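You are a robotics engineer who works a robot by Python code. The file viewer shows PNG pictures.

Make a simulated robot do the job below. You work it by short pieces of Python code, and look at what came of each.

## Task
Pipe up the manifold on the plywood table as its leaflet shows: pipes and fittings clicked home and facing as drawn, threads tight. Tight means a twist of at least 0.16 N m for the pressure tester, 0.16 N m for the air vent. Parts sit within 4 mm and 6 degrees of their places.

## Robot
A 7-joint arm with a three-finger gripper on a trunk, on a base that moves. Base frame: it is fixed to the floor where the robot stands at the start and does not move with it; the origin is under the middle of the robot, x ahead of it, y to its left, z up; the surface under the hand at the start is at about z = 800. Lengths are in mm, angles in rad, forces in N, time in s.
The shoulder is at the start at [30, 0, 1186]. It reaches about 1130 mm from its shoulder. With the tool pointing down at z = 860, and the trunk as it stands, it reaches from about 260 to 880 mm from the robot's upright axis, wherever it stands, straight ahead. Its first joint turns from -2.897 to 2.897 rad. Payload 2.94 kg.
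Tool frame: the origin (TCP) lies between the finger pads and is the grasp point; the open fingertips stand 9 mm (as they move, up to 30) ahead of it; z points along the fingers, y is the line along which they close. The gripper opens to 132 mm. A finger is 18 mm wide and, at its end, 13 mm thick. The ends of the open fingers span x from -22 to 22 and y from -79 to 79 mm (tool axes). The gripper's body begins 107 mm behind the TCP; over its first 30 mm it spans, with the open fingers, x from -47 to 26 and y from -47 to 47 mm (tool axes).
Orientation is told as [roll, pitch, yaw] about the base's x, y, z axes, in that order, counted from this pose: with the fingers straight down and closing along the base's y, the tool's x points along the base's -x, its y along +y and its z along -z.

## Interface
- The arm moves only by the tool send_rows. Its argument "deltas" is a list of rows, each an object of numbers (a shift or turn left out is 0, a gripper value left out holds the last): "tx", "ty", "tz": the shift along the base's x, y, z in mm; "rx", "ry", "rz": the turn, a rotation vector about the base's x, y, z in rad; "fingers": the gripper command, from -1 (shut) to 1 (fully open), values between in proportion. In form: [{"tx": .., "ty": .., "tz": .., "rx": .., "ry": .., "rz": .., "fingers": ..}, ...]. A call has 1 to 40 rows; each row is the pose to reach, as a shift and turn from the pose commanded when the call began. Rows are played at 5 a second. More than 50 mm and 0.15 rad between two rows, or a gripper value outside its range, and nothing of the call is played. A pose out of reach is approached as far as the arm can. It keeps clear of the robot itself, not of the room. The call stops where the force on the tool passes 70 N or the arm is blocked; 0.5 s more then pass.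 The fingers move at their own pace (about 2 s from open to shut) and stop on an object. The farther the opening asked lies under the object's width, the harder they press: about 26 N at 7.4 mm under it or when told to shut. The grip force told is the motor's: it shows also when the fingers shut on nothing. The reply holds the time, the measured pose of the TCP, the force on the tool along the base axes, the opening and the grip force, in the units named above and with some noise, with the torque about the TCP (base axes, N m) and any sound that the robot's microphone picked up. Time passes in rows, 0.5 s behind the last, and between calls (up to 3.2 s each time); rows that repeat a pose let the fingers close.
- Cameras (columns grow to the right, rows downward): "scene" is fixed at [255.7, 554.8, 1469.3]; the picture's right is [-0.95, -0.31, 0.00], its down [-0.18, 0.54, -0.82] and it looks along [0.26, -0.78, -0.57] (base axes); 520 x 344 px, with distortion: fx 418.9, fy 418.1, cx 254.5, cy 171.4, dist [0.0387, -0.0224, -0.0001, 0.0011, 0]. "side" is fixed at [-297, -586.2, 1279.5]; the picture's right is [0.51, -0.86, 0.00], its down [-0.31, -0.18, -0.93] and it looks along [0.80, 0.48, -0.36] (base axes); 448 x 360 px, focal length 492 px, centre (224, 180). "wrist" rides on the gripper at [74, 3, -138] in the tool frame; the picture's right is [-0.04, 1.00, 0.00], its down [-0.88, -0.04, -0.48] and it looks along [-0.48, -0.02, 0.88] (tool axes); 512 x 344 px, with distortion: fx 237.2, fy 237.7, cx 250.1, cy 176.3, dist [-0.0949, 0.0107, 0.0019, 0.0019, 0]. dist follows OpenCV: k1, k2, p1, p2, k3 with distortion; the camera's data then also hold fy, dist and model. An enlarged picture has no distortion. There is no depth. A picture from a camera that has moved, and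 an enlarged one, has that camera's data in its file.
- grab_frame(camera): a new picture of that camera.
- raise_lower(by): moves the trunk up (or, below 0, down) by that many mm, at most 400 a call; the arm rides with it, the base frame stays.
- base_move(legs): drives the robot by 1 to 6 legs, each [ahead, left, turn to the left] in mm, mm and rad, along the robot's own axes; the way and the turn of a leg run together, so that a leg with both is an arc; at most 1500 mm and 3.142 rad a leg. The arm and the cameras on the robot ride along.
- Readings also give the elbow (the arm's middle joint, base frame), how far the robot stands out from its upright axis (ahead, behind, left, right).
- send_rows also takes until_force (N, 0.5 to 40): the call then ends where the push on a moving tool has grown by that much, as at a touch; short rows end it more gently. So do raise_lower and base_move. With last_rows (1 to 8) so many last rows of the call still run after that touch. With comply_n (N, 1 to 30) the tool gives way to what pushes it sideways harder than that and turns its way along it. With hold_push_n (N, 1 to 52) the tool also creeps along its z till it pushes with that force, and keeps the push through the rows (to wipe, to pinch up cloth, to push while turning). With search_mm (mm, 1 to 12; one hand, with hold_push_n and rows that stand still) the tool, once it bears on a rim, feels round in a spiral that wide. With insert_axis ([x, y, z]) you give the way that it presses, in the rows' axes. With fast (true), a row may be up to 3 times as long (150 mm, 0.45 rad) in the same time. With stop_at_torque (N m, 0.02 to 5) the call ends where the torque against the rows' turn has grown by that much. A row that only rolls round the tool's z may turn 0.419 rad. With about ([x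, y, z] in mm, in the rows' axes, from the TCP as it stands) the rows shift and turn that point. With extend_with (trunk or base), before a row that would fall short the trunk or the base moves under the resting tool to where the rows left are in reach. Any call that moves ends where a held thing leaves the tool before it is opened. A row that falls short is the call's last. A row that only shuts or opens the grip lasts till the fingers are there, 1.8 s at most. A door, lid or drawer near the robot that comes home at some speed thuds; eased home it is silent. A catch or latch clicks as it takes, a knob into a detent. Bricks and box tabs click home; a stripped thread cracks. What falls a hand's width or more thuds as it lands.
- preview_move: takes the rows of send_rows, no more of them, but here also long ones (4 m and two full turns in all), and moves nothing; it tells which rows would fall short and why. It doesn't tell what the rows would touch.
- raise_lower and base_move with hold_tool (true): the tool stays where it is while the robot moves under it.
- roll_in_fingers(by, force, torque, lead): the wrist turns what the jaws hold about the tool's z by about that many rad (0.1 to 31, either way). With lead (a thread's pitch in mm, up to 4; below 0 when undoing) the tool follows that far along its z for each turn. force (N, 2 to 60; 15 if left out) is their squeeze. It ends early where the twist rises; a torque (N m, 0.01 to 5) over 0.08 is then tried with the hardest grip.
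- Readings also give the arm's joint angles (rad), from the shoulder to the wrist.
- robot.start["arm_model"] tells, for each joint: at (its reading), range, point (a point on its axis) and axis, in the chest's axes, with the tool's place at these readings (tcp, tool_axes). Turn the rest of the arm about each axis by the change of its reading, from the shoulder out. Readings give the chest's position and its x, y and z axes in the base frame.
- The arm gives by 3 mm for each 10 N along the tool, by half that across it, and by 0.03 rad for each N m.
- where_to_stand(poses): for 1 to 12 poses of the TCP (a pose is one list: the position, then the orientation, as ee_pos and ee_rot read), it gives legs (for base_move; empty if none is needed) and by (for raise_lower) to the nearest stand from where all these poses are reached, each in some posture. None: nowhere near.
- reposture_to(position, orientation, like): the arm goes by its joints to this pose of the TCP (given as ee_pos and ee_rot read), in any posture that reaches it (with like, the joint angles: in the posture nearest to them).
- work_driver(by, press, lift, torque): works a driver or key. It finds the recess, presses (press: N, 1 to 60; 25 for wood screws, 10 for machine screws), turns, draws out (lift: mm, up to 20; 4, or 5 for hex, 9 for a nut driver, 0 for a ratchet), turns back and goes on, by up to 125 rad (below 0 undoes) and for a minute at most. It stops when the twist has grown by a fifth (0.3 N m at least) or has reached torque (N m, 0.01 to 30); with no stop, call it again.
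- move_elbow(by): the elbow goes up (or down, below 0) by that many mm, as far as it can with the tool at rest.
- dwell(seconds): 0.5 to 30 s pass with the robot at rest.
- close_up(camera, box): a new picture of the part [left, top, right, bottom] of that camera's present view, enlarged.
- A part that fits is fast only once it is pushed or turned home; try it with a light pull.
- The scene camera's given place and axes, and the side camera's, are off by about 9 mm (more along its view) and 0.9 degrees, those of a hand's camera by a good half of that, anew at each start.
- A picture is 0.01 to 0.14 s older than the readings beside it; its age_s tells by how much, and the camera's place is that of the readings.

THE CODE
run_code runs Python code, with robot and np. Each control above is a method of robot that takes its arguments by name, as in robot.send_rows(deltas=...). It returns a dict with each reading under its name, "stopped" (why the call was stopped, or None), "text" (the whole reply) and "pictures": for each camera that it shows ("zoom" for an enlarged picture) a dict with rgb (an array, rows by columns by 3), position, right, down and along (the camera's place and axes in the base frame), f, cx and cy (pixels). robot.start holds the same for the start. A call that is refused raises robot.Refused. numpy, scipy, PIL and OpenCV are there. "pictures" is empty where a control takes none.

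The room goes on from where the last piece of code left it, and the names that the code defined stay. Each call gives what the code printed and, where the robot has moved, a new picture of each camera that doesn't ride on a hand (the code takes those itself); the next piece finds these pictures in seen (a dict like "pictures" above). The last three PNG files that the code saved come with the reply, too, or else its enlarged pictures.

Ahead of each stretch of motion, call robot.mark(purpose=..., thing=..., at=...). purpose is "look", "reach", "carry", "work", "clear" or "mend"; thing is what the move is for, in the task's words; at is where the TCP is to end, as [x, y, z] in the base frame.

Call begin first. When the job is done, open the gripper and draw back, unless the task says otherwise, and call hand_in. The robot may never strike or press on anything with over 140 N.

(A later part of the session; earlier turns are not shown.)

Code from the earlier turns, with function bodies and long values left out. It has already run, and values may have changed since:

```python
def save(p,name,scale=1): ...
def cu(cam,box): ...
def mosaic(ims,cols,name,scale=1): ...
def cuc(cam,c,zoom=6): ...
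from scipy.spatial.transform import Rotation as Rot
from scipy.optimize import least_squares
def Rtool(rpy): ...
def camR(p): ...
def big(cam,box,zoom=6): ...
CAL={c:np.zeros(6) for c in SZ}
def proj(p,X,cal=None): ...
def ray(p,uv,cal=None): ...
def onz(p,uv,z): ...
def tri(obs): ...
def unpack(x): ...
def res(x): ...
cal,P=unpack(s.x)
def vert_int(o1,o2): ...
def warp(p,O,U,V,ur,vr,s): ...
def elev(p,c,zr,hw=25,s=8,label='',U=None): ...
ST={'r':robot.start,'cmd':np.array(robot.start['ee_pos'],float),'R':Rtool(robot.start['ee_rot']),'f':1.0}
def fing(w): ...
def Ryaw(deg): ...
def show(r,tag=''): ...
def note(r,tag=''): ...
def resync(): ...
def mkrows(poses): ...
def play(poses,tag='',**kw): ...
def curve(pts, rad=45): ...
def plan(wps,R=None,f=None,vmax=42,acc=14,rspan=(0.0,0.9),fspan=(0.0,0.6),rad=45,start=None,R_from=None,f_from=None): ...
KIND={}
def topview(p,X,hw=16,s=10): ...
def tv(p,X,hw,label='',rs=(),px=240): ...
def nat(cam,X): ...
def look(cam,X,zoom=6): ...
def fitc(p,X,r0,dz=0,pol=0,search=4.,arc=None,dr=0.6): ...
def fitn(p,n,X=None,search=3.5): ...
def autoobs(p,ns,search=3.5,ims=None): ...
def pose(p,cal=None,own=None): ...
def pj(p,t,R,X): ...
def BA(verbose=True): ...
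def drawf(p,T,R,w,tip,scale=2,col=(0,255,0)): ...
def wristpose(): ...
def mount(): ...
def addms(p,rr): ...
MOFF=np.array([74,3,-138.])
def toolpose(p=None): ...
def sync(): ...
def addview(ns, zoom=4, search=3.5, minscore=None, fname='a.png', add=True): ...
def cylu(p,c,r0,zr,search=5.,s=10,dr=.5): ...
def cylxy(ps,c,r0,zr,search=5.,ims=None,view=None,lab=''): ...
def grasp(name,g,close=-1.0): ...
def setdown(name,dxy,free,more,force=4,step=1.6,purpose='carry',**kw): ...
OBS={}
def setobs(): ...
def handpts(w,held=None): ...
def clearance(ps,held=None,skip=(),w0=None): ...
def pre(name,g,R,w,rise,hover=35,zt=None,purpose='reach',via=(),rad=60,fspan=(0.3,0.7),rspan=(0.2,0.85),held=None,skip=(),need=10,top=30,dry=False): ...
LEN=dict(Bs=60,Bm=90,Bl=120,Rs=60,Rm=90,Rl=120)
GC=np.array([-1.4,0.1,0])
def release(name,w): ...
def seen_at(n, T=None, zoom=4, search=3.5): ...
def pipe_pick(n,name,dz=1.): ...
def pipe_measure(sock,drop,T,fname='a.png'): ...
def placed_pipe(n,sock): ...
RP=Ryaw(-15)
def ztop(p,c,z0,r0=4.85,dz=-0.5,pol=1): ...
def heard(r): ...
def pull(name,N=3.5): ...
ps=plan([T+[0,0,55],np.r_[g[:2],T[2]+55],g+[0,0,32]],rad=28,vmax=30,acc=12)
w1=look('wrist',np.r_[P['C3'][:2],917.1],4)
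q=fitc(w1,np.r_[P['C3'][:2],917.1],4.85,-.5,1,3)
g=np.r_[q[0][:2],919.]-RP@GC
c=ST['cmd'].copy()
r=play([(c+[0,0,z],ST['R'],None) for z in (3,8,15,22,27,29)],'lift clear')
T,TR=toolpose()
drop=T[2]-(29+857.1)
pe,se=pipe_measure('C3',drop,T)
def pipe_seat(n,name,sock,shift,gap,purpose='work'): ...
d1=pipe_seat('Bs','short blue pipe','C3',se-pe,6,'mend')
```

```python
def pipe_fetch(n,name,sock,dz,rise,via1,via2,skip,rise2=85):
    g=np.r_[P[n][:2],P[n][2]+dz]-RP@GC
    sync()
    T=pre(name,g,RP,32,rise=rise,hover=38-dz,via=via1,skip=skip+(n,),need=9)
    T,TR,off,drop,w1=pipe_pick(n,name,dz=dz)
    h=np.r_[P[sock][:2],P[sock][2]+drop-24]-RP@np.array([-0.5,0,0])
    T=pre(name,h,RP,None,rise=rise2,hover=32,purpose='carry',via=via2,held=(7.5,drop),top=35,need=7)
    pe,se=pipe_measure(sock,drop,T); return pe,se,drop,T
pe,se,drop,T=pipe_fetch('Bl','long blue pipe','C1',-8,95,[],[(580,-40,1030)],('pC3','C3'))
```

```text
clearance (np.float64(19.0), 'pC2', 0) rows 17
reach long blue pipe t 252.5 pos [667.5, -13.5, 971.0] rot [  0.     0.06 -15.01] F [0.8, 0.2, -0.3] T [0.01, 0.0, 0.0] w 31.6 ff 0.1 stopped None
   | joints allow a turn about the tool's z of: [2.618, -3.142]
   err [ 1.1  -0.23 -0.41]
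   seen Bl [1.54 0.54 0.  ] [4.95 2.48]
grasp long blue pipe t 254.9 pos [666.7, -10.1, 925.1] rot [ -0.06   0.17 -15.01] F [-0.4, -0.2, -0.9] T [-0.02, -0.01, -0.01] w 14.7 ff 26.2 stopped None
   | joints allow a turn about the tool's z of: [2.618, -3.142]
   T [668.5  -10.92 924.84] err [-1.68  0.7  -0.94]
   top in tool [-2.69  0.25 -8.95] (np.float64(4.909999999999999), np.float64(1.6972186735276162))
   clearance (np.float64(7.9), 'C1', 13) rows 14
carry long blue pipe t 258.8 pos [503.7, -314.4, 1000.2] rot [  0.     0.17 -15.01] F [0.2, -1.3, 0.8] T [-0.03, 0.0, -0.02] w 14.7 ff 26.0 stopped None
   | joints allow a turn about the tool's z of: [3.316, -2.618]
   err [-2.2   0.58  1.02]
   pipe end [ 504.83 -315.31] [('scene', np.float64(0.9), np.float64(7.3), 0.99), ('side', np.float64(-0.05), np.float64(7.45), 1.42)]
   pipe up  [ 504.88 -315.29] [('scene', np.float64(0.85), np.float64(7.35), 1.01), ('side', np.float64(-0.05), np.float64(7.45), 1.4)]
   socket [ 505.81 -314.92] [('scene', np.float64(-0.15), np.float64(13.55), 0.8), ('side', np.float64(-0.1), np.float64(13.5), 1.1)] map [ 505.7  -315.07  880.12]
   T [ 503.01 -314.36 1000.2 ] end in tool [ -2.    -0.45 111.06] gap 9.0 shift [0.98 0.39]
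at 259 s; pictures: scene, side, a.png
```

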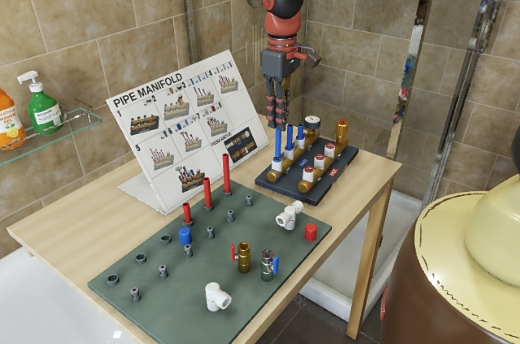

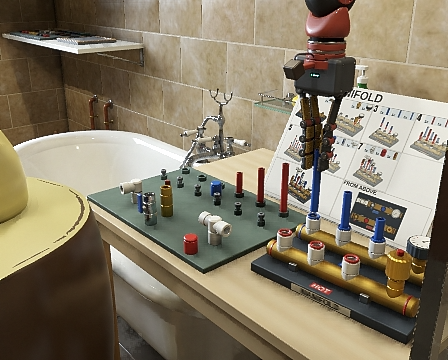

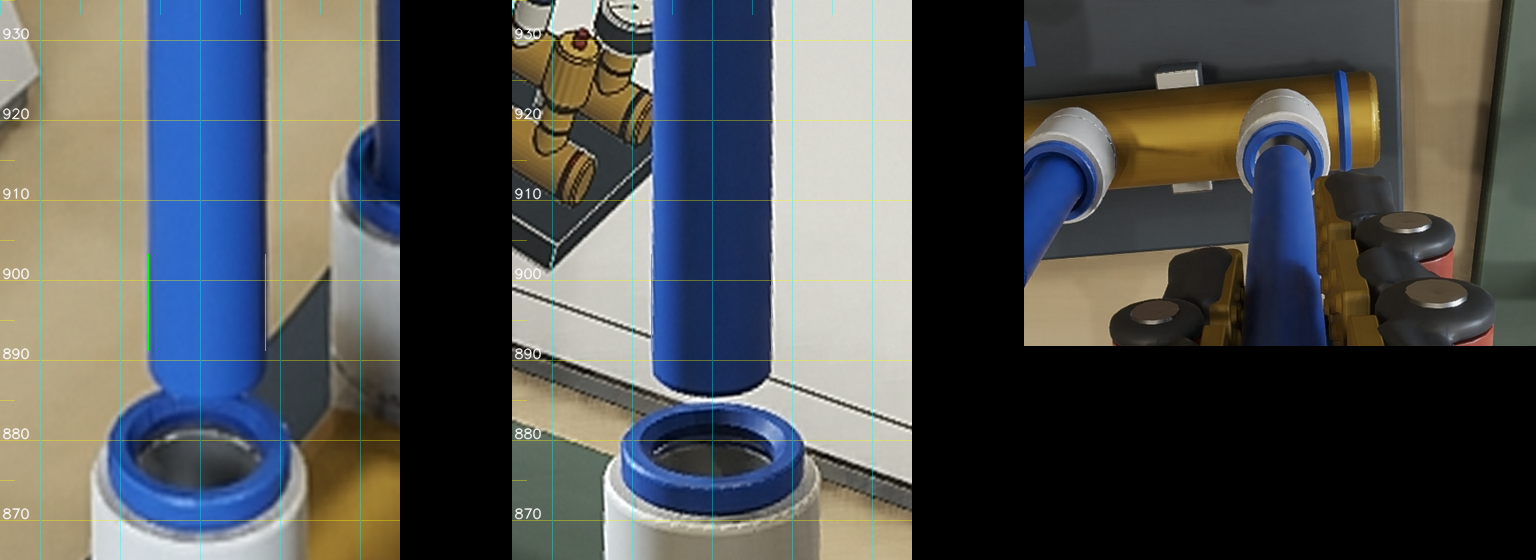

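```python
d1=pipe_seat('Bl','long blue pipe','C1',se-pe,9)
pe,se,drop,T=pipe_fetch('Rs','short red pipe','H1',1,65,[],[(520,-140,985)],('pC1','C1'),rise2=95)
```

```text
long blue pipe down t 262.9 pos [505.8, -314.4, 964.3] rot [  0.11   0.29 -14.9 ] F [0.2, 1.8, -0.2] T [0.05, 0.02, 0.04] w 13.3 ff 25.7 stopped stopped in row 18: the force on the tool changed by as much as was asked; the commanded pose now lies on the row's line, as far along as the tool got
   | joints allow a turn about the tool's z of: [3.316, -2.618]
   | heard: snap
   | stopped in row 18: the force on the tool changed by as much as was asked; the commanded pose now lies on the row's line, as far along as the tool got
   T [ 505.38 -316.17  962.89] moved [  2.37  -1.81 -37.31]
pull long blue pipe t 264.0 pos [505.6, -314.1, 964.3] rot [  0.    -0.11 -14.9 ] F [1.9, -0.1, -0.5] T [0.0, 0.0, 0.07] w 13.3 ff 26.0 stopped stopped in row 3: the force on the tool changed by as much as was asked; the commanded pose now lies on the row's line, as far along as the tool got
   | joints allow a turn about the tool's z of: [3.316, -2.618]
   | stopped in row 3: the force on the tool changed by as much as was asked; the commanded pose now lies on the row's line, as far along as the tool got
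   F0 0 rose [-0.2  0.3  0. ]
release long blue pipe t 265.0 pos [504.6, -314.4, 964.5] rot [  0.11   0.   -14.9 ] F [-0.2, 0.1, -0.7] T [0.01, 0.02, 0.01] w 31.7 ff 0.0 stopped None
   | mean force: [0.75, -0.42, -0.57]
   | joints allow a turn about the tool's z of: [3.316, -2.618]
   top [975.86   4.59   2.25] expected 975.82
   clearance (np.float64(15.4), 'Rl', 6) rows 12
reach short red pipe t 268.5 pos [645.1, -77.2, 912.5] rot [  0.29   0.29 -15.47] F [0.8, 0.1, 0.0] T [0.04, 0.0, -0.01] w 31.7 ff 0.1 stopped None
   | joints allow a turn about the tool's z of: [2.793, -3.142]
   err [-0.56  0.8  -0.07]
   seen Rs [1.04 0.1  0.  ] [4.95 2.51]
grasp short red pipe t 270.9 pos [647.7, -78.2, 875.1] rot [  0.17   0.4  -15.36] F [-0.3, 1.2, -0.3] T [-0.03, -0.01, 0.0] w 13.8 ff 25.6 stopped None
   | joints allow a turn about the tool's z of: [2.793, -3.142]
   T [648.75 -78.97 874.55] err [ 0.74 -0.39 -0.14]
   top in tool [-0.99  0.4   0.86] (np.float64(4.89), np.float64(1.6970283785070153))
   clearance (np.float64(7.9), 'H1', 12) rows 13
carry short red pipe t 274.7 pos [418.6, -294.5, 950.7] rot [  0.29   0.4  -15.36] F [0.4, -0.6, 0.8] T [0.0, 0.01, -0.01] w 13.8 ff 26.3 stopped None
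   | joints allow a turn about the tool's z of: [3.316, -2.618]
   err [ 1.38  1.28 -0.31]
   pipe end [ 419.47 -294.45] [('scene', np.float64(-1.7), np.float64(7.3), 0.72), ('side', np.float64(-0.2), np.float64(7.3), 0.96)]
   pipe up  [ 419.31 -294.14] [('scene', np.float64(-1.6), np.float64(7.3), 0.65), ('side', np.float64(-0.55), np.float64(7.35), 1.04)]
   socket [ 417.95 -295.29] [('scene', np.float64(-0.05), np.float64(13.55), 1.0), ('side', np.float64(0.0), np.float64(13.6), 1.19)] map [ 417.91 -295.31  880.04]
   T [ 418.8 -293.9  948.6] end in tool [-0.79 -0.36 60.86] gap 7.7 shift [-1.52 -0.84]
at 275 s; pictures: scene, side, a.png
```

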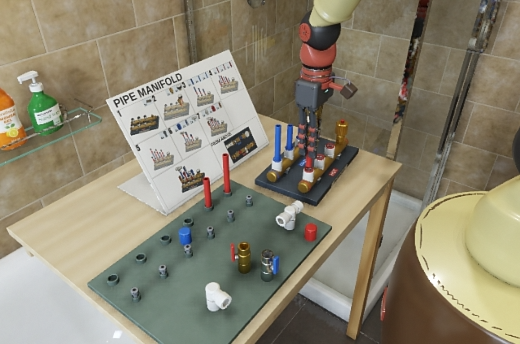

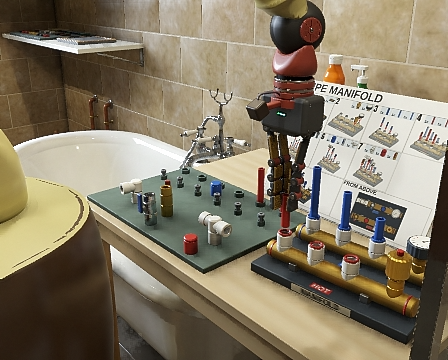

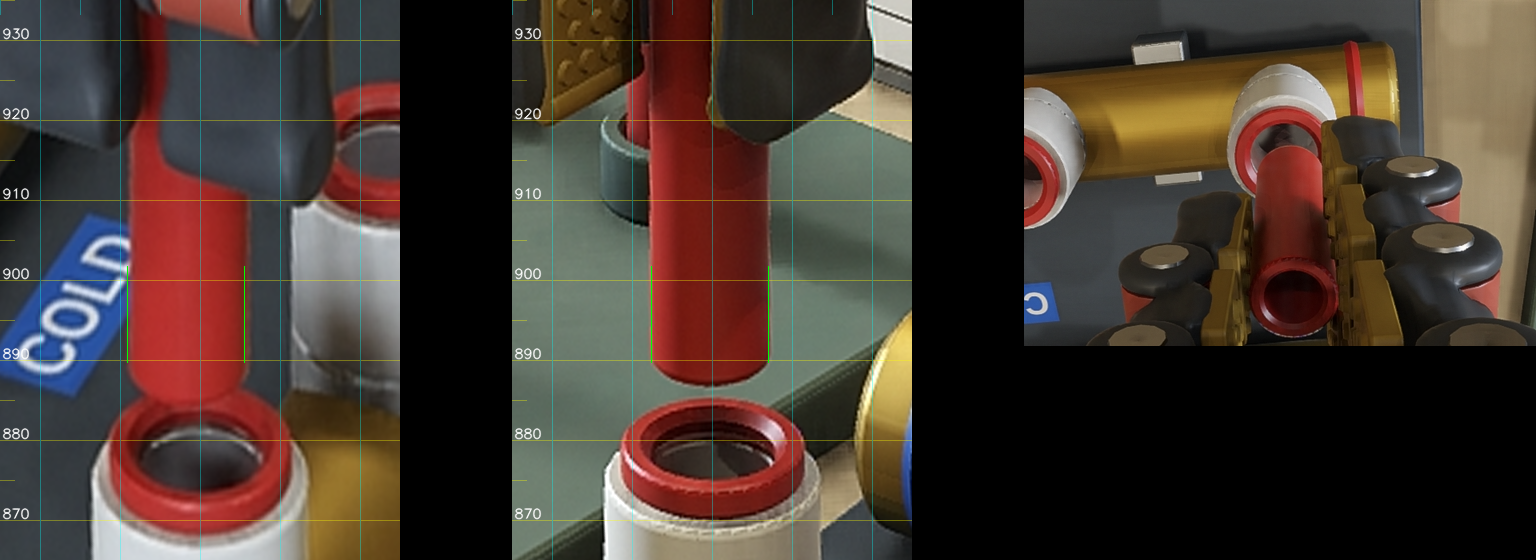

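```python
def sync(rot=False):
    T,R=toolpose(); ST['cmd']=T
    if rot: ST['R']=Rtool(ST['r']['ee_rot'])
    return T
def pipe_fetch(n,name,sock,dz,rise,via1,via2,skip,rise2=85,zt=None):
    g=np.r_[P[n][:2],P[n][2]+dz]-RP@GC
    sync(True)
    T=pre(name,g,RP,32,rise=rise,hover=38-dz,via=via1,skip=skip+(n,),need=9)
    T,TR,off,drop,w1=pipe_pick(n,name,dz=dz)
    h=np.r_[P[sock][:2],P[sock][2]+drop-24]-RP@np.array([-0.8,0,0])
    T=pre(name,h,RP,None,rise=rise2,hover=32,purpose='carry',via=via2,held=(7.5,drop),top=35,need=7,zt=zt)
    pe,se=pipe_measure(sock,drop,T); return pe,se,drop,T
d1=pipe_seat('Rs','short red pipe','H1',se-pe,9)
pe,se,drop,T=pipe_fetch('Rm','medium red pipe','H3',-4,70,[(500,-190,990)],[(455,-200,1020)],('pH1','H1'),rise2=100,zt=1020)
```

```text
short red pipe down t 278.6 pos [418.4, -295.5, 917.5] rot [  0.29   0.11 -15.18] F [0.3, 2.3, 2.1] T [0.02, -0.06, 0.0] w 13.8 ff 26.1 stopped stopped in row 17: the force on the tool changed by as much as was asked; the commanded pose now lies on the row's line, as far along as the tool got
   | joints allow a turn about the tool's z of: [3.316, -2.618]
   | heard: snap
   | stopped in row 17: the force on the tool changed by as much as was asked; the commanded pose now lies on the row's line, as far along as the tool got
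   T [ 417.75 -295.31  916.19] moved [ -1.05  -1.41 -32.42]
pull short red pipe t 279.8 pos [418.4, -295.5, 917.5] rot [  0.4   0.  -15.3] F [2.1, 1.3, 1.2] T [0.01, -0.08, 0.03] w 13.8 ff 26.1 stopped stopped in row 3: the force on the tool changed by as much as was asked; the commanded pose now lies on the row's line, as far along as the tool got
   | joints allow a turn about the tool's z of: [3.316, -2.618]
   | stopped in row 3: the force on the tool changed by as much as was asked; the commanded pose now lies on the row's line, as far along as the tool got
   F0 2.1 rose [0. 0. 0.]
release short red pipe t 280.8 pos [416.0, -294.7, 916.2] rot [  0.23   0.4  -15.18] F [0.4, 0.8, -0.3] T [-0.02, 0.01, -0.01] w 32.1 ff 0.1 stopped None
   | mean force: [1.75, 1.04, -0.11]
   | joints allow a turn about the tool's z of: [3.316, -2.618]
   top [915.8    4.75   2.52] expected 915.74
   clearance (np.float64(21.5), 'Rl', 8) rows 11
reach medium red pipe t 284.0 pos [624.8, -147.9, 943.9] rot [  0.     0.   -15.24] F [-0.3, 0.3, -0.6] T [0.0, 0.0, -0.04] w 32.1 ff 0.0 stopped None
   | joints allow a turn about the tool's z of: [2.967, -2.967]
   err [ 0.05 -1.88 -0.55]
   seen Rm [0.9  0.74 0.  ] [4.91 2.67]
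grasp medium red pipe t 286.2 pos [625.6, -143.0, 902.7] rot [  0.     0.06 -15.24] F [0.3, -0.4, 0.4] T [-0.01, 0.02, 0.02] w 14.5 ff 25.8 stopped None
   | joints allow a turn about the tool's z of: [2.967, -2.967]
   T [ 625.23 -143.65  902.71] err [-0.9   0.87  2.96]
   top in tool [-2.65  0.68 -1.04] (np.float64(5.01), np.float64(2.25458632880448))
   clearance (np.float64(7.9), 'H3', 14) rows 15
carry medium red pipe t 290.3 pos [388.7, -419.7, 978.5] rot [  0.     0.   -15.24] F [-0.4, 0.2, -1.1] T [0.0, -0.04, -0.01] w 14.5 ff 25.4 stopped None
   | joints allow a turn about the tool's z of: [3.491, -2.269]
   err [ 1.17  2.08 -0.45]
   pipe end [ 390.4  -421.59] [('scene', np.float64(-0.8), np.float64(7.4), 0.72), ('side', np.float64(-0.45), np.float64(7.45), 0.91)]
   pipe up  [ 390.17 -421.39] [('scene', np.float64(-0.6), np.float64(7.2), 0.59), ('side', np.float64(-0.7), np.float64(7.5), 1.07)]
   socket [ 389.63 -422.19] [('scene', np.float64(0.05), np.float64(13.55), 0.92), ('side', np.float64(-0.05), np.float64(13.55), 1.31)] map [ 389.68 -422.23  880.09]
   T [ 390.08 -419.94  976.6 ] end in tool [-0.74 -1.51 88.96] gap 7.5 shift [-0.78 -0.6 ]
at 290 s; pictures: scene, side, a.png
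```

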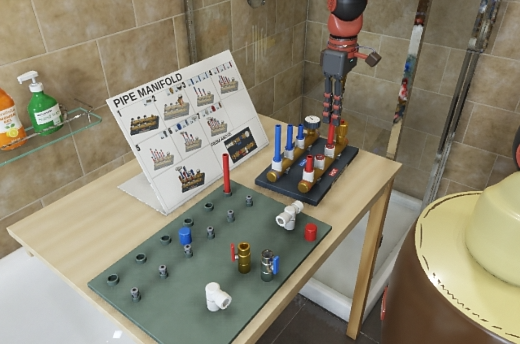

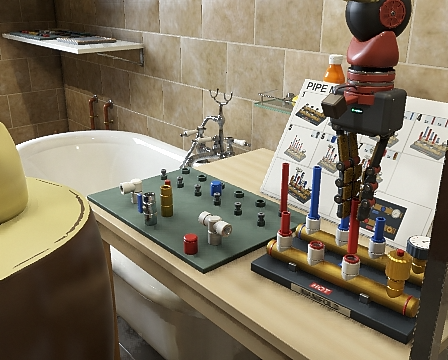

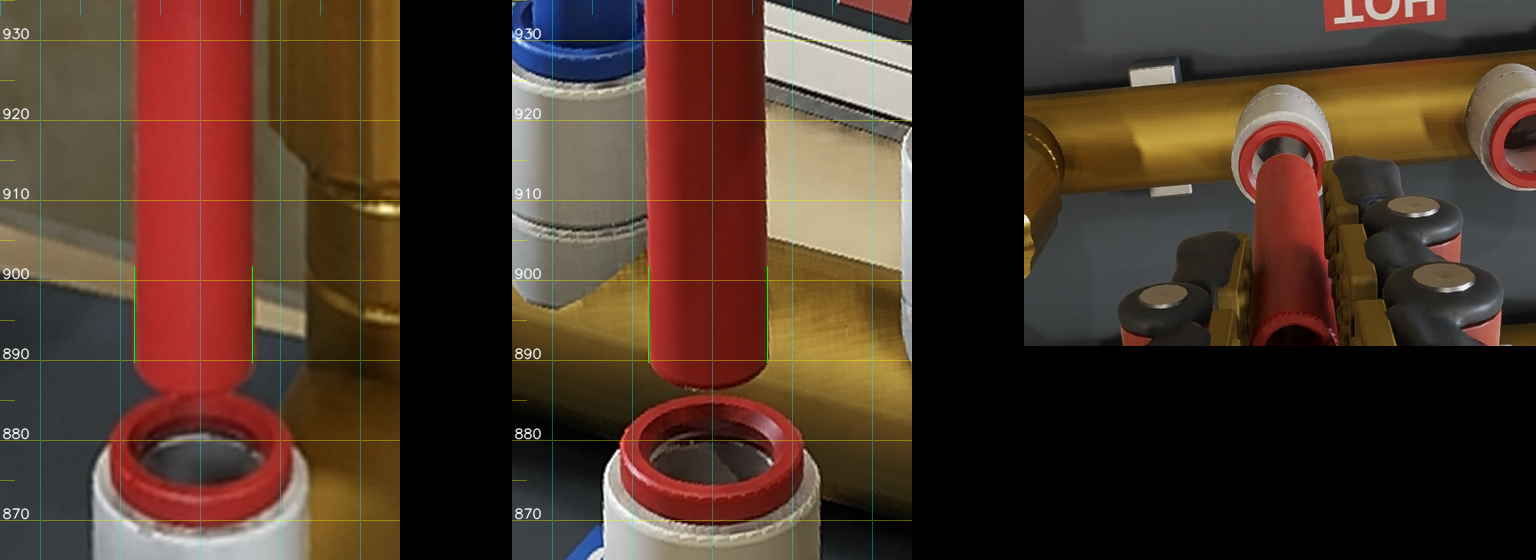

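```python
d1=pipe_seat('Rm','medium red pipe','H3',se-pe,8)
pe,se,drop,T=pipe_fetch('Rl','long red pipe','H2',-8,75,[(440,-250,1015)],[(460,-225,1045)],('pH3','H3'),rise2=105,zt=1045)
```

```text
medium red pipe down t 294.8 pos [388.6, -422.5, 940.9] rot [ -0.06  -0.46 -15.24] F [1.5, -0.4, 0.7] T [0.0, -0.02, 0.04] w 13.5 ff 26.3 stopped stopped in row 18: the force on the tool changed by as much as was asked; the commanded pose now lies on the row's line, as far along as the tool got
   | joints allow a turn about the tool's z of: [3.491, -2.269]
   | heard: snap
   | stopped in row 18: the force on the tool changed by as much as was asked; the commanded pose now lies on the row's line, as far along as the tool got
   T [ 389.74 -422.23  940.44] moved [ -0.34  -2.29 -36.16]
pull medium red pipe t 295.7 pos [388.5, -422.4, 940.9] rot [ -0.17  -0.57 -15.24] F [3.0, -1.3, -0.4] T [-0.01, -0.04, 0.07] w 13.5 ff 25.7 stopped stopped in row 2: the force on the tool changed by as much as was asked; the commanded pose now lies on the row's line, as far along as the tool got
   | joints allow a turn about the tool's z of: [3.491, -2.269]
   | stopped in row 2: the force on the tool changed by as much as was asked; the commanded pose now lies on the row's line, as far along as the tool got
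   F0 0.7 rose [-0.1  0.1  0. ]
release medium red pipe t 296.7 pos [387.6, -421.5, 940.2] rot [ -0.06  -0.46 -15.24] F [-0.2, 0.3, -0.5] T [0.01, -0.03, 0.03] w 31.6 ff 0.1 stopped None
   | mean force: [1.73, -0.56, -0.44]
   | joints allow a turn about the tool's z of: [3.491, -2.269]
   top [945.68   4.79   2.36] expected 945.79
   clearance (np.float64(28.4), 'vent', 0) rows 13
reach long red pipe t 300.5 pos [601.6, -210.6, 971.6] rot [  0.17   0.29 -14.73] F [0.0, 1.3, 1.0] T [0.04, 0.05, -0.01] w 31.6 ff 0.1 stopped None
   | joints allow a turn about the tool's z of: [2.967, -2.793]
   err [-1.01  0.69 -1.67]
   seen Rl [0.4  0.14 0.  ] [4.95 2.47]
grasp long red pipe t 302.9 pos [603.0, -212.8, 927.0] rot [  0.06   0.4  -14.61] F [0.1, -0.7, 0.0] T [0.0, -0.02, -0.03] w 14.1 ff 25.8 stopped None
   | joints allow a turn about the tool's z of: [2.967, -2.793]
   T [ 604.3  -212.85  926.44] err [ 0.31 -1.11  0.66]
   top in tool [-1.39  0.09 -7.35] (np.float64(4.949999999999999), np.float64(2.360205057850169))
   clearance (np.float64(7.9), 'H2', 12) rows 13
carry long red pipe t 305.9 pos [400.0, -359.7, 1004.1] rot [  0.     0.4  -14.61] F [0.2, 0.3, 0.3] T [-0.03, 0.02, 0.01] w 14.1 ff 26.2 stopped None
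   | joints allow a turn about the tool's z of: [3.491, -2.443]
   err [-1.22 -0.02  1.59]
   pipe end [ 401.9  -358.23] [('scene', np.float64(1.8), np.float64(8.0), 0.74), ('side', np.float64(-1.0), np.float64(7.3), 0.86)]
   pipe up  [ 401.85 -358.51] [('scene', np.float64(1.9), np.float64(8.0), 0.77), ('side', np.float64(-0.75), np.float64(7.35), 1.07)]
   socket [ 403.66 -358.75] [('scene', np.float64(0.15), np.float64(13.55), 1.0), ('side', np.float64(0.05), np.float64(13.55), 1.49)] map [ 403.79 -358.66  880.11]
   T [ 401.8  -358.47 1002.36] end in tool [ -0.04   0.26 112.66] gap 9.6 shift [ 1.76 -0.53]
at 306 s; pictures: scene, side, a.png
```

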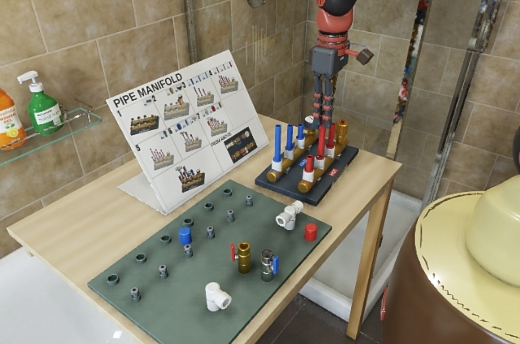

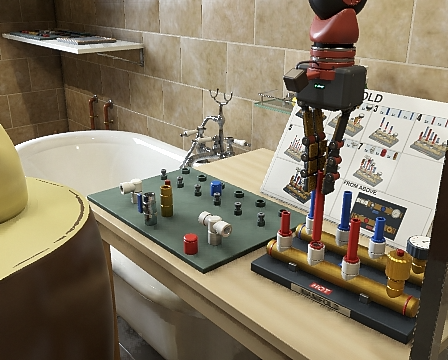

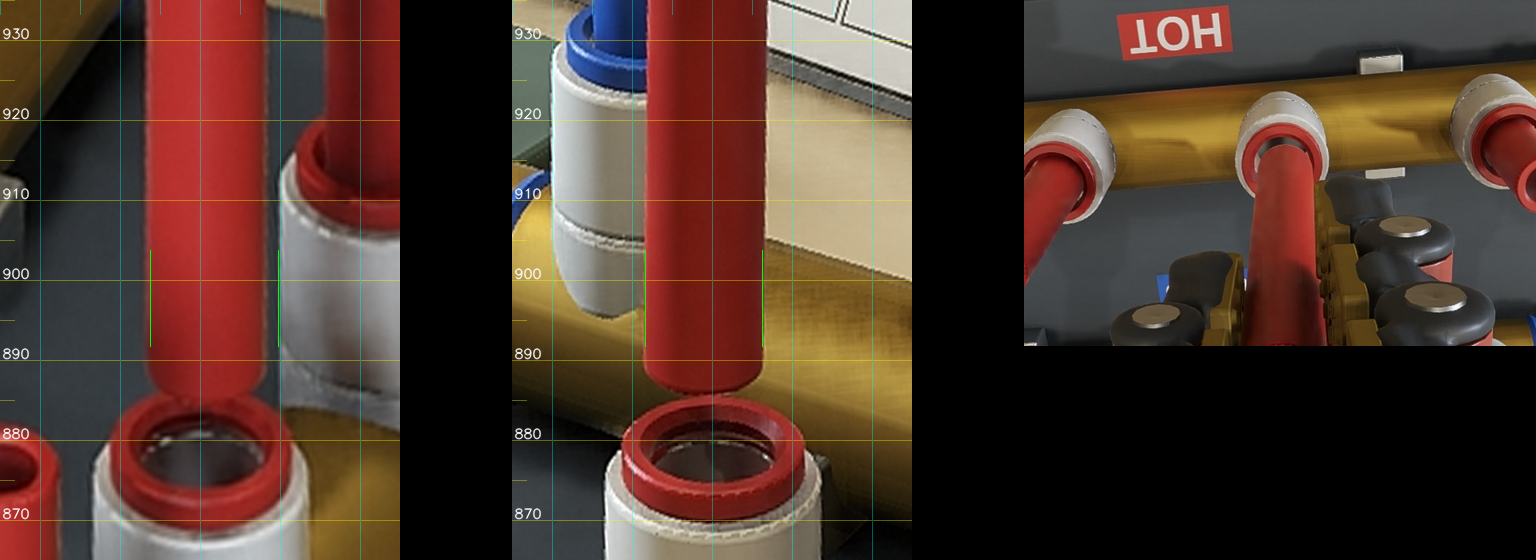

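```python
d1=pipe_seat('Rl','long red pipe','H2',(0.7,-0.8),9)
def auto(name,g,R,w,hover,purpose='reach',held=None,skip=(),need=12,minrise=40,top=25,rad=55,endskip=(),**kw):
    # lowest smooth arc that keeps the asked clearance
    g=np.asarray(g,float); c0=ST['cmd'].copy(); cands=[]
    for rise in range(minrise,260,15):
        for dz2 in range(top,200,15):
            cands.append((np.linalg.norm(np.r_[g[:2]-c0[:2],g[2]+hover+dz2-c0[2]-rise])+rise+dz2,rise,dz2))
    for _,rise,dz2 in sorted(cands):
        ps=plan([c0+[0,0,rise],g+[0,0,hover+dz2],g+[0,0,hover]],R=R,f=None if w is None else fing(w),rspan=kw.get('rspan',(0.2,0.85)),fspan=kw.get('fspan',(0.3,0.7)),rad=rad)
        cl=clearance2(ps,held,skip,endskip,c0,g)
        if cl[0]>=need: break
    else: raise Exception('no path')
    print('   rise',rise,'dz2',dz2,'clearance',cl,'rows',len(ps))
    robot.mark(purpose=purpose,thing=name,at=g.tolist())
    r=play(ps,purpose+' '+name); p=wristpose(); addms(p,r); T,TR=toolpose(p); print('   err',(T-ST['cmd']).round(2)); return T
def clearance2(ps,held,skip,endskip,c0,g):
    # things in skip/endskip are ignored only while the tool is straight over its start/end
    best=(1e9,None,None); prev=(ST['cmd'],ST['R']); w=ST['r']['width']; ns=list(OBS); O=np.array([OBS[n] for n in ns])
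    for i,(p,R,f) in enumerate(ps):
        if f is not None: w=(f+1)*66
        H=handpts(w,held)
        for a in (.25,.5,.75,1):
            q=prev[0]+(p-prev[0])*a; X=H@R.T+q
            d=np.hypot(np.maximum(np.hypot(X[:,None,0]-O[:,0],X[:,None,1]-O[:,1])-O[:,2],0),np.maximum(X[:,None,2]-O[:,3],0)).min(0)
            for j,n in enumerate(ns):
                if (n in skip and np.linalg.norm(q[:2]-c0[:2])<1.5) or (n in endskip and np.linalg.norm(q[:2]-g[:2])<1.5): d[j]=1e9
                elif n in skip or n in endskip: d[j]+=5
            j=d.argmin()
            if d[j]<best[0]: best=(round(float(d[j]),1),ns[j],i)
        prev=(p,R)
    return best
sync(True)
print(P['I1'])
g=np.r_[P['I1'][:2],P['I1'][2]+17.5]-RP@GC
T=auto('insert',g,RP,28,hover=16,skip=('pH2','H2'),endskip=('I1',))
T,TR=toolpose()
s1=look('scene',T+[0,0,-25]); d1=look('side',T+[0,0,-25]); w1=look('wrist',T+[0,0,-28],5)
mosaic([drawf(q,T,TR,ST['r']['width'],26,1.8) for q in (s1,d1,w1)],2,'a.png')
```

```text
long red pipe down t 309.9 pos [404.5, -359.7, 966.8] rot [  0.     0.29 -14.67] F [-1.0, 1.1, -1.8] T [0.08, 0.0, -0.02] w 13.6 ff 26.2 stopped stopped in row 18: the force on the tool changed by as much as was asked; the commanded pose now lies on the row's line, as far along as the tool got
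   | joints allow a turn about the tool's z of: [3.491, -2.443]
   | heard: snap
   | stopped in row 18: the force on the tool changed by as much as was asked; the commanded pose now lies on the row's line, as far along as the tool got
   T [ 404.15 -359.81  965.62] moved [  2.35  -1.34 -36.74]
pull long red pipe t 310.8 pos [404.1, -359.5, 966.8] rot [ -0.11   0.29 -14.73] F [-0.3, 1.4, -0.9] T [0.06, -0.05, 0.01] w 13.6 ff 25.5 stopped stopped in row 2: the force on the tool changed by as much as was asked; the commanded pose now lies on the row's line, as far along as the tool got
   | joints allow a turn about the tool's z of: [3.491, -2.443]
   | stopped in row 2: the force on the tool changed by as much as was asked; the commanded pose now lies on the row's line, as far along as the tool got
   F0 0 rose [-0.4  0.2  0. ]
release long red pipe t 311.5 pos [404.0, -360.1, 967.1] rot [  0.06   0.29 -14.73] F [0.1, 0.5, -0.7] T [-0.01, 0.01, 0.04] w 31.5 ff 0.1 stopped None
   | mean force: [0.15, 0.83, -0.27]
   | joints allow a turn about the tool's z of: [3.491, -2.443]
   top [975.77   4.69   2.36] expected 975.81
[ 538.436 -190.462  839.87 ]
   rise 85 dz2 25 clearance (12.4, 'pH2', 2) rows 11
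reach insert t 314.2 pos [534.7, -190.0, 871.9] rot [ -0.23   0.29 -14.84] F [0.5, -1.6, 0.8] T [0.03, 0.01, -0.03] w 28.2 ff 0.1 stopped None
   | joints allow a turn about the tool's z of: [2.967, -2.793]
   err [-0.3   0.4  -2.46]
at 314 s; pictures: scene, side, a.png
```

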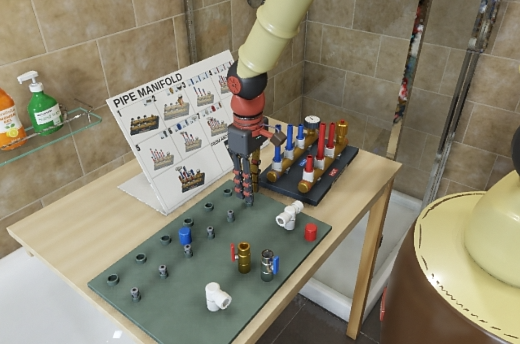

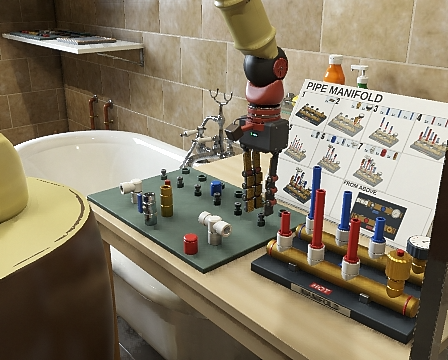

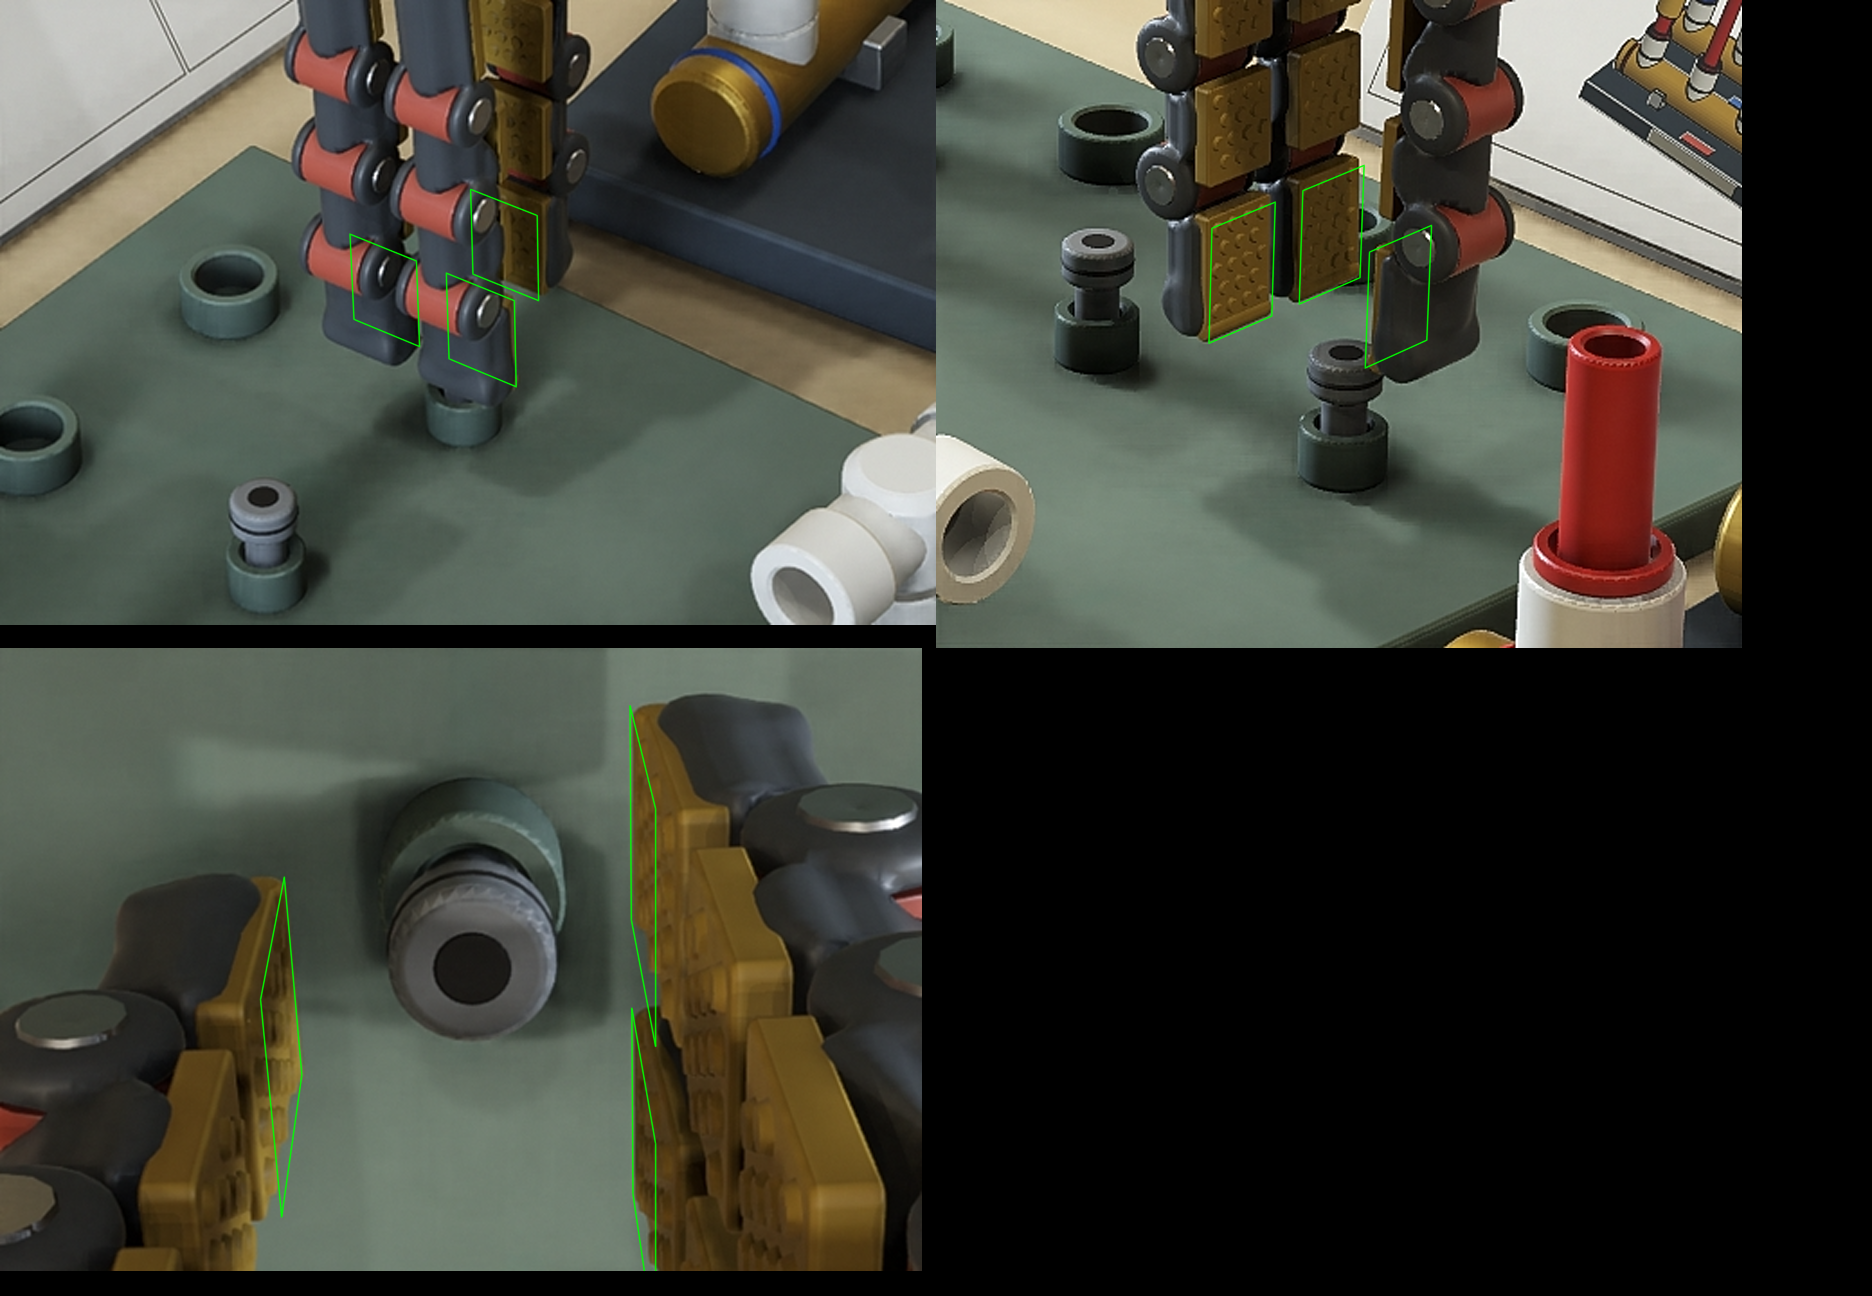

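```python
for s_,n in dict(C3='Bs',C2='Bm',C1='Bl',H1='Rs',H3='Rm',H2='Rl').items():
    zt=P[s_][2]-24.3+LEN[n]; c=np.r_[P[s_][:2],zt]; KIND['p'+s_]='pipe'
    a=look('scene',c); b=look('side',c); qa=fitc(a,c,4.85,-.5,1,2); qb=fitc(b,c,4.7,-.5,1,2)
    X=tri([(a,proj(a,qa[0])),(b,proj(b,qb[0]))]); P['p'+s_]=X; print(s_,X.round(2),(X-c).round(2),round(qa[2],1),round(qb[2],1))
def locate(ns,zoom=4,fname=None):
    v,o=addview(ns,zoom=zoom,search=3,fname=fname,add=False)
    X=np.array([P[n] for n in o]); U=np.array(list(o.values()))
    sg=np.array([.12 if KIND[n] in('ins','gauge') else .25 if KIND[n] in('pipe','sock') else .4 for n in o])
    def res(x):
        t,R=pose(v,None,x); uv,z=pj(v,t,R,X); e=(uv-U)*(z/v['f']/sg)[:,None]
        return np.r_[(e/np.sqrt(1+np.abs(e)/2)).ravel(),x/np.array([.8,.8,.8,.002,.002,.002])]
    s=least_squares(res,np.zeros(6),x_scale='jac'); t,R=pose(v,None,s.x)
    c=CAL['wrist']; Rn=R@Rot.from_rotvec(c[3:]).as_matrix().T; tn=t-Rn@c[:3]; TR=Rn@mount().T; T=tn-TR@MOFF
    print('   locate',list(o),'T',T.round(2),'vs given',(T-toolpose(v)[0]).round(2),'vs ee',(T-ST['r']['ee_pos']).round(2),'res',np.abs(s.fun[:-6]).max().round(1))
    return T,TR,s.x
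T,TR,own=locate(['I1','I2','I3','rcap','tee','pH1','pC1'],fname='c.png')
```

```text
C3 [ 477.28 -441.93  915.81] [-0.02 -0.08  0.04] 2.4 2.9
C2 [ 491.49 -378.54  945.86] [ 0.04 -0.09  0.1 ] 2.4 2.7
C1 [ 505.75 -315.06  975.82] [ 0.06  0.   -0.  ] 2.3 2.4
H1 [ 417.95 -295.33  915.76] [ 0.04 -0.02  0.02] 2.3 2.9
H3 [ 389.45 -422.28  945.82] [-0.23 -0.05  0.03] 2.4 3.0
H2 [ 403.67 -358.79  975.79] [-0.12 -0.13 -0.02] 2.5 2.8
   locate ['I1', 'I2', 'I3'] T [ 536.3  -190.49  871.5 ] vs given [-0.46 -0.69  0.59] vs ee [ 1.6  -0.49 -0.4 ] res 0.4
at 314 s; pictures: c.png
```

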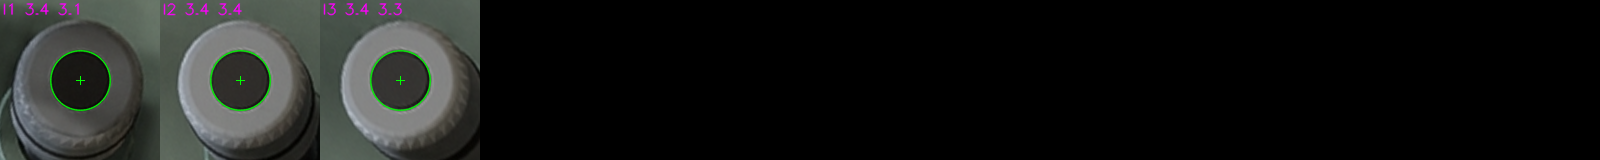

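```python
GC=np.array([-1.2,0.1,0])
def ins_pick(n,others,fname='a.png'):
    T,TR,own=locate([n]+others); ST['cmd']=T.copy()
    g=np.r_[P[n][:2],P[n][2]+15.3]-ST['R']@GC; d=g-T
    robot.mark(purpose='reach',thing='insert',at=g.tolist())
    ps=[(T+np.r_[d[:2]*a,d[2]*b],ST['R'],None) for a,b in [(.6,.25),(1,.6),(1,.88),(1,1)]]+[(g,ST['R'],-1.0)]
    r=play(ps,'grasp '+n); T,TR,own=locate(others); 
    w1=look('wrist',T+[0,0,-22],5); w1['own']=own; q=fitn(w1,n); off=(q[0]-T)@TR; print('   err',(T-g).round(2),'top in tool',off.round(2),np.round(q[1:],2))
    d1=look('side',T+[0,0,-22]); s1=look('scene',T+[0,0,-22])
    mosaic([elev(d1,P[n],(810,865),25,9),elev(s1,P[n],(810,865),25,9),w1],3,fname)
    OBS[n]=(*P[n][:2],8.5,825); return T,off
T,off=ins_pick('I1',['I2','I3'])
```

```text
locate ['I1', 'I2', 'I3'] T [ 536.3  -190.49  871.5 ] vs given [-0.46 -0.69  0.59] vs ee [ 1.6  -0.49 -0.4 ] res 0.4
grasp I1 t 316.1 pos [538.1, -190.9, 856.3] rot [  0.06   0.   -14.9 ] F [0.4, 0.2, 0.1] T [-0.01, -0.02, 0.01] w 13.6 ff 24.4 stopped None
   | joints allow a turn about the tool's z of: [2.967, -2.793]
   locate ['I2', 'I3'] T [ 536.98 -191.13  855.3 ] vs given [-0.98 -1.12 -1.18] vs ee [-1.12 -0.23 -1.  ] res 0.2
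   err [-0.27 -0.89  0.13] top in tool [-0.76  0.49 15.43] [3.41 3.02]
at 316 s; pictures: scene, side, a.png
```

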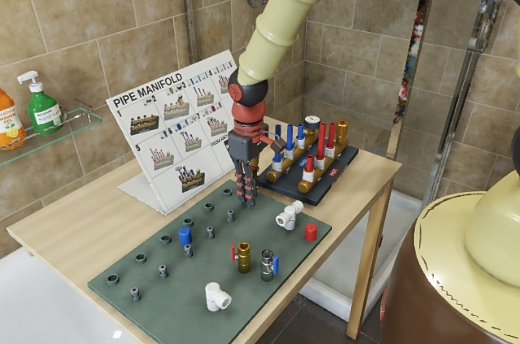

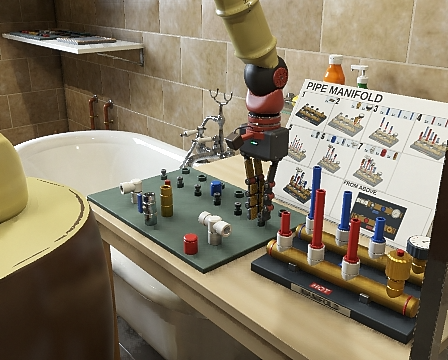

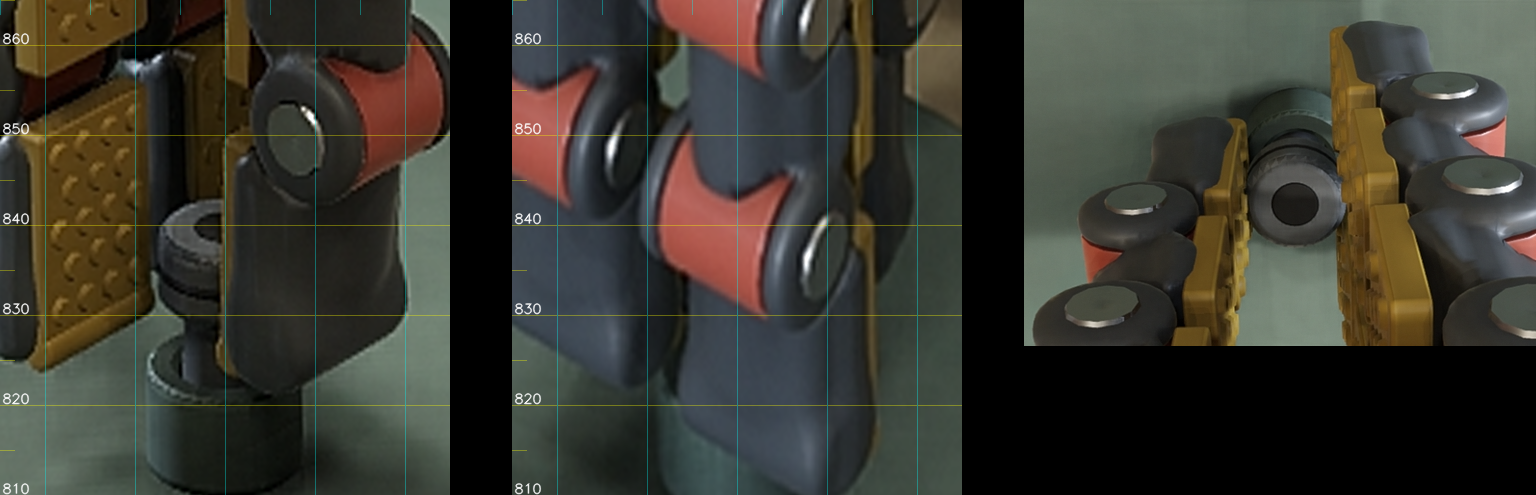

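```python
def ins_carry(n,pn,off,fname='a.png'):
    drop=off[2]+26.3; c=P[pn]
    g=np.r_[c[:2],c[2]+8+off[2]]-RP@np.r_[off[:2],0]
    T=auto('insert',g,RP,None,hover=18.3+7,purpose='carry',held=(4.5,drop),skip=(n,),endskip=(pn,),need=11,top=20)
    return ins_measure(pn,off,fname)
def ins_measure(pn,off,fname='a.png'):
    c=P[pn]; T,TR=toolpose(); zb=T[2]-off[2]-26.3
    s1=look('scene',c+[0,0,10]); d1=look('side',c+[0,0,10]); w1=look('wrist',c+[0,0,18],5)
    ims=[]
    pe,info=cylxy([s1,d1],c,4.5,(zb+1.2,zb+4.5),search=3.5,ims=ims,view=(c[2]-20,c[2]+40)); print('   stem',(pe-c[:2]).round(2),info)
    se,info=cylxy([s1,d1],c,7.5,(c[2]-14,c[2]-3),search=1.5); print('   pipe',(se-c[:2]).round(2),info)
    qi=fitc(w1,T+TR@off,3.35,0,1,2.5); qp=fitc(w1,c,4.9,-.5,1,3.5,arc=None)
    print('   wrist: top',(qi[0]-c).round(2),'bore',(qp[0]-c).round(2),np.round(qp[1:],2),'shift',(qp[0]-qi[0])[:2].round(2))
    print('   gap',round(zb-c[2],1),'shift',(se-pe).round(2))
    mosaic(ims+[w1],3,fname); return se-pe,zb-c[2],(qp[0]-qi[0])[:2]
sh,gap,shw=ins_carry('I1','pC1',off)
```

```text
rise 55 dz2 20 clearance (13.3, 'pC1', 6) rows 9
carry insert t 318.4 pos [505.5, -315.9, 1026.4] rot [  0.06   0.   -14.78] F [0.1, -0.8, -0.2] T [0.0, -0.01, -0.01] w 13.4 ff 26.0 stopped None
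   | joints allow a turn about the tool's z of: [3.316, -2.618]
   err [ 2.09 -1.08  0.6 ]
   stem [ 2.12 -1.07] [('scene', np.float64(-1.75), np.float64(4.35), 0.94), ('side', np.float64(1.7), np.float64(4.4), 1.26)]
   pipe [0. 0.] [('scene', np.float64(0.0), np.float64(7.3), 1.01), ('side', np.float64(0.0), np.float64(7.4), 1.34)]
   wrist: top [ 2.16 -1.12 33.9 ] bore [0.84 0.3  0.  ] [5.3 2. ] shift [-1.32  1.42]
   gap 7.6 shift [-2.12  1.07]
at 318 s; pictures: scene, side, a.png
```

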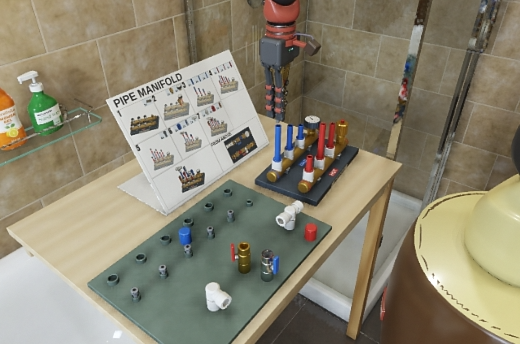

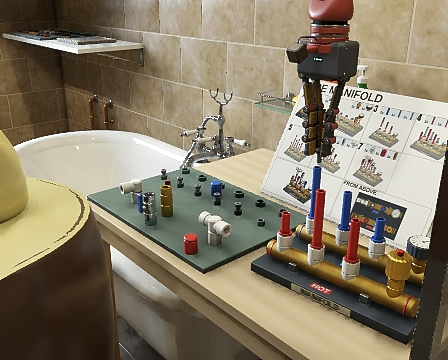

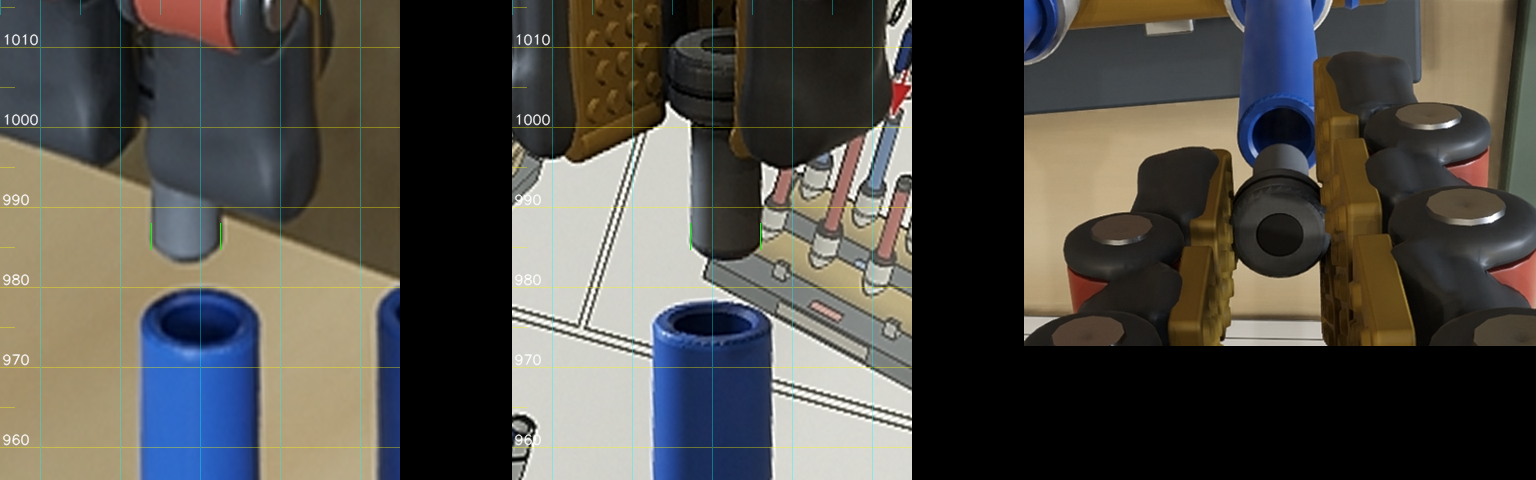

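```python
T0,_=toolpose()
T=setdown('insert',sh,6.5,23,force=5,step=2.5)
print('head gap',T[2]-off[2]-8-P['pC1'][2])
c=P['pC1']; s1=look('scene',c+[0,0,5]); d1=look('side',c+[0,0,5]); w1=look('wrist',c+[0,0,8],5)
mosaic([elev(q,c,(c[2]-20,c[2]+30),25,10) for q in (s1,d1)]+[w1],3,'a.png')
```

```text
insert down t 320.0 pos [503.4, -314.5, 1016.8] rot [  0.17  -0.17 -14.9 ] F [0.8, -0.9, -0.1] T [-0.04, -0.04, 0.0] w 13.4 ff 25.8 stopped stopped in row 6: the force on the tool changed by as much as was asked; the commanded pose now lies on the row's line, as far along as the tool got
   | joints allow a turn about the tool's z of: [3.316, -2.618]
   | stopped in row 6: the force on the tool changed by as much as was asked; the commanded pose now lies on the row's line, as far along as the tool got
   T [ 505.   -315.09 1015.82] moved [-1.97  1.34 -9.33]
head gap 16.5699386680144
at 320 s; pictures: scene, side, a.png
```

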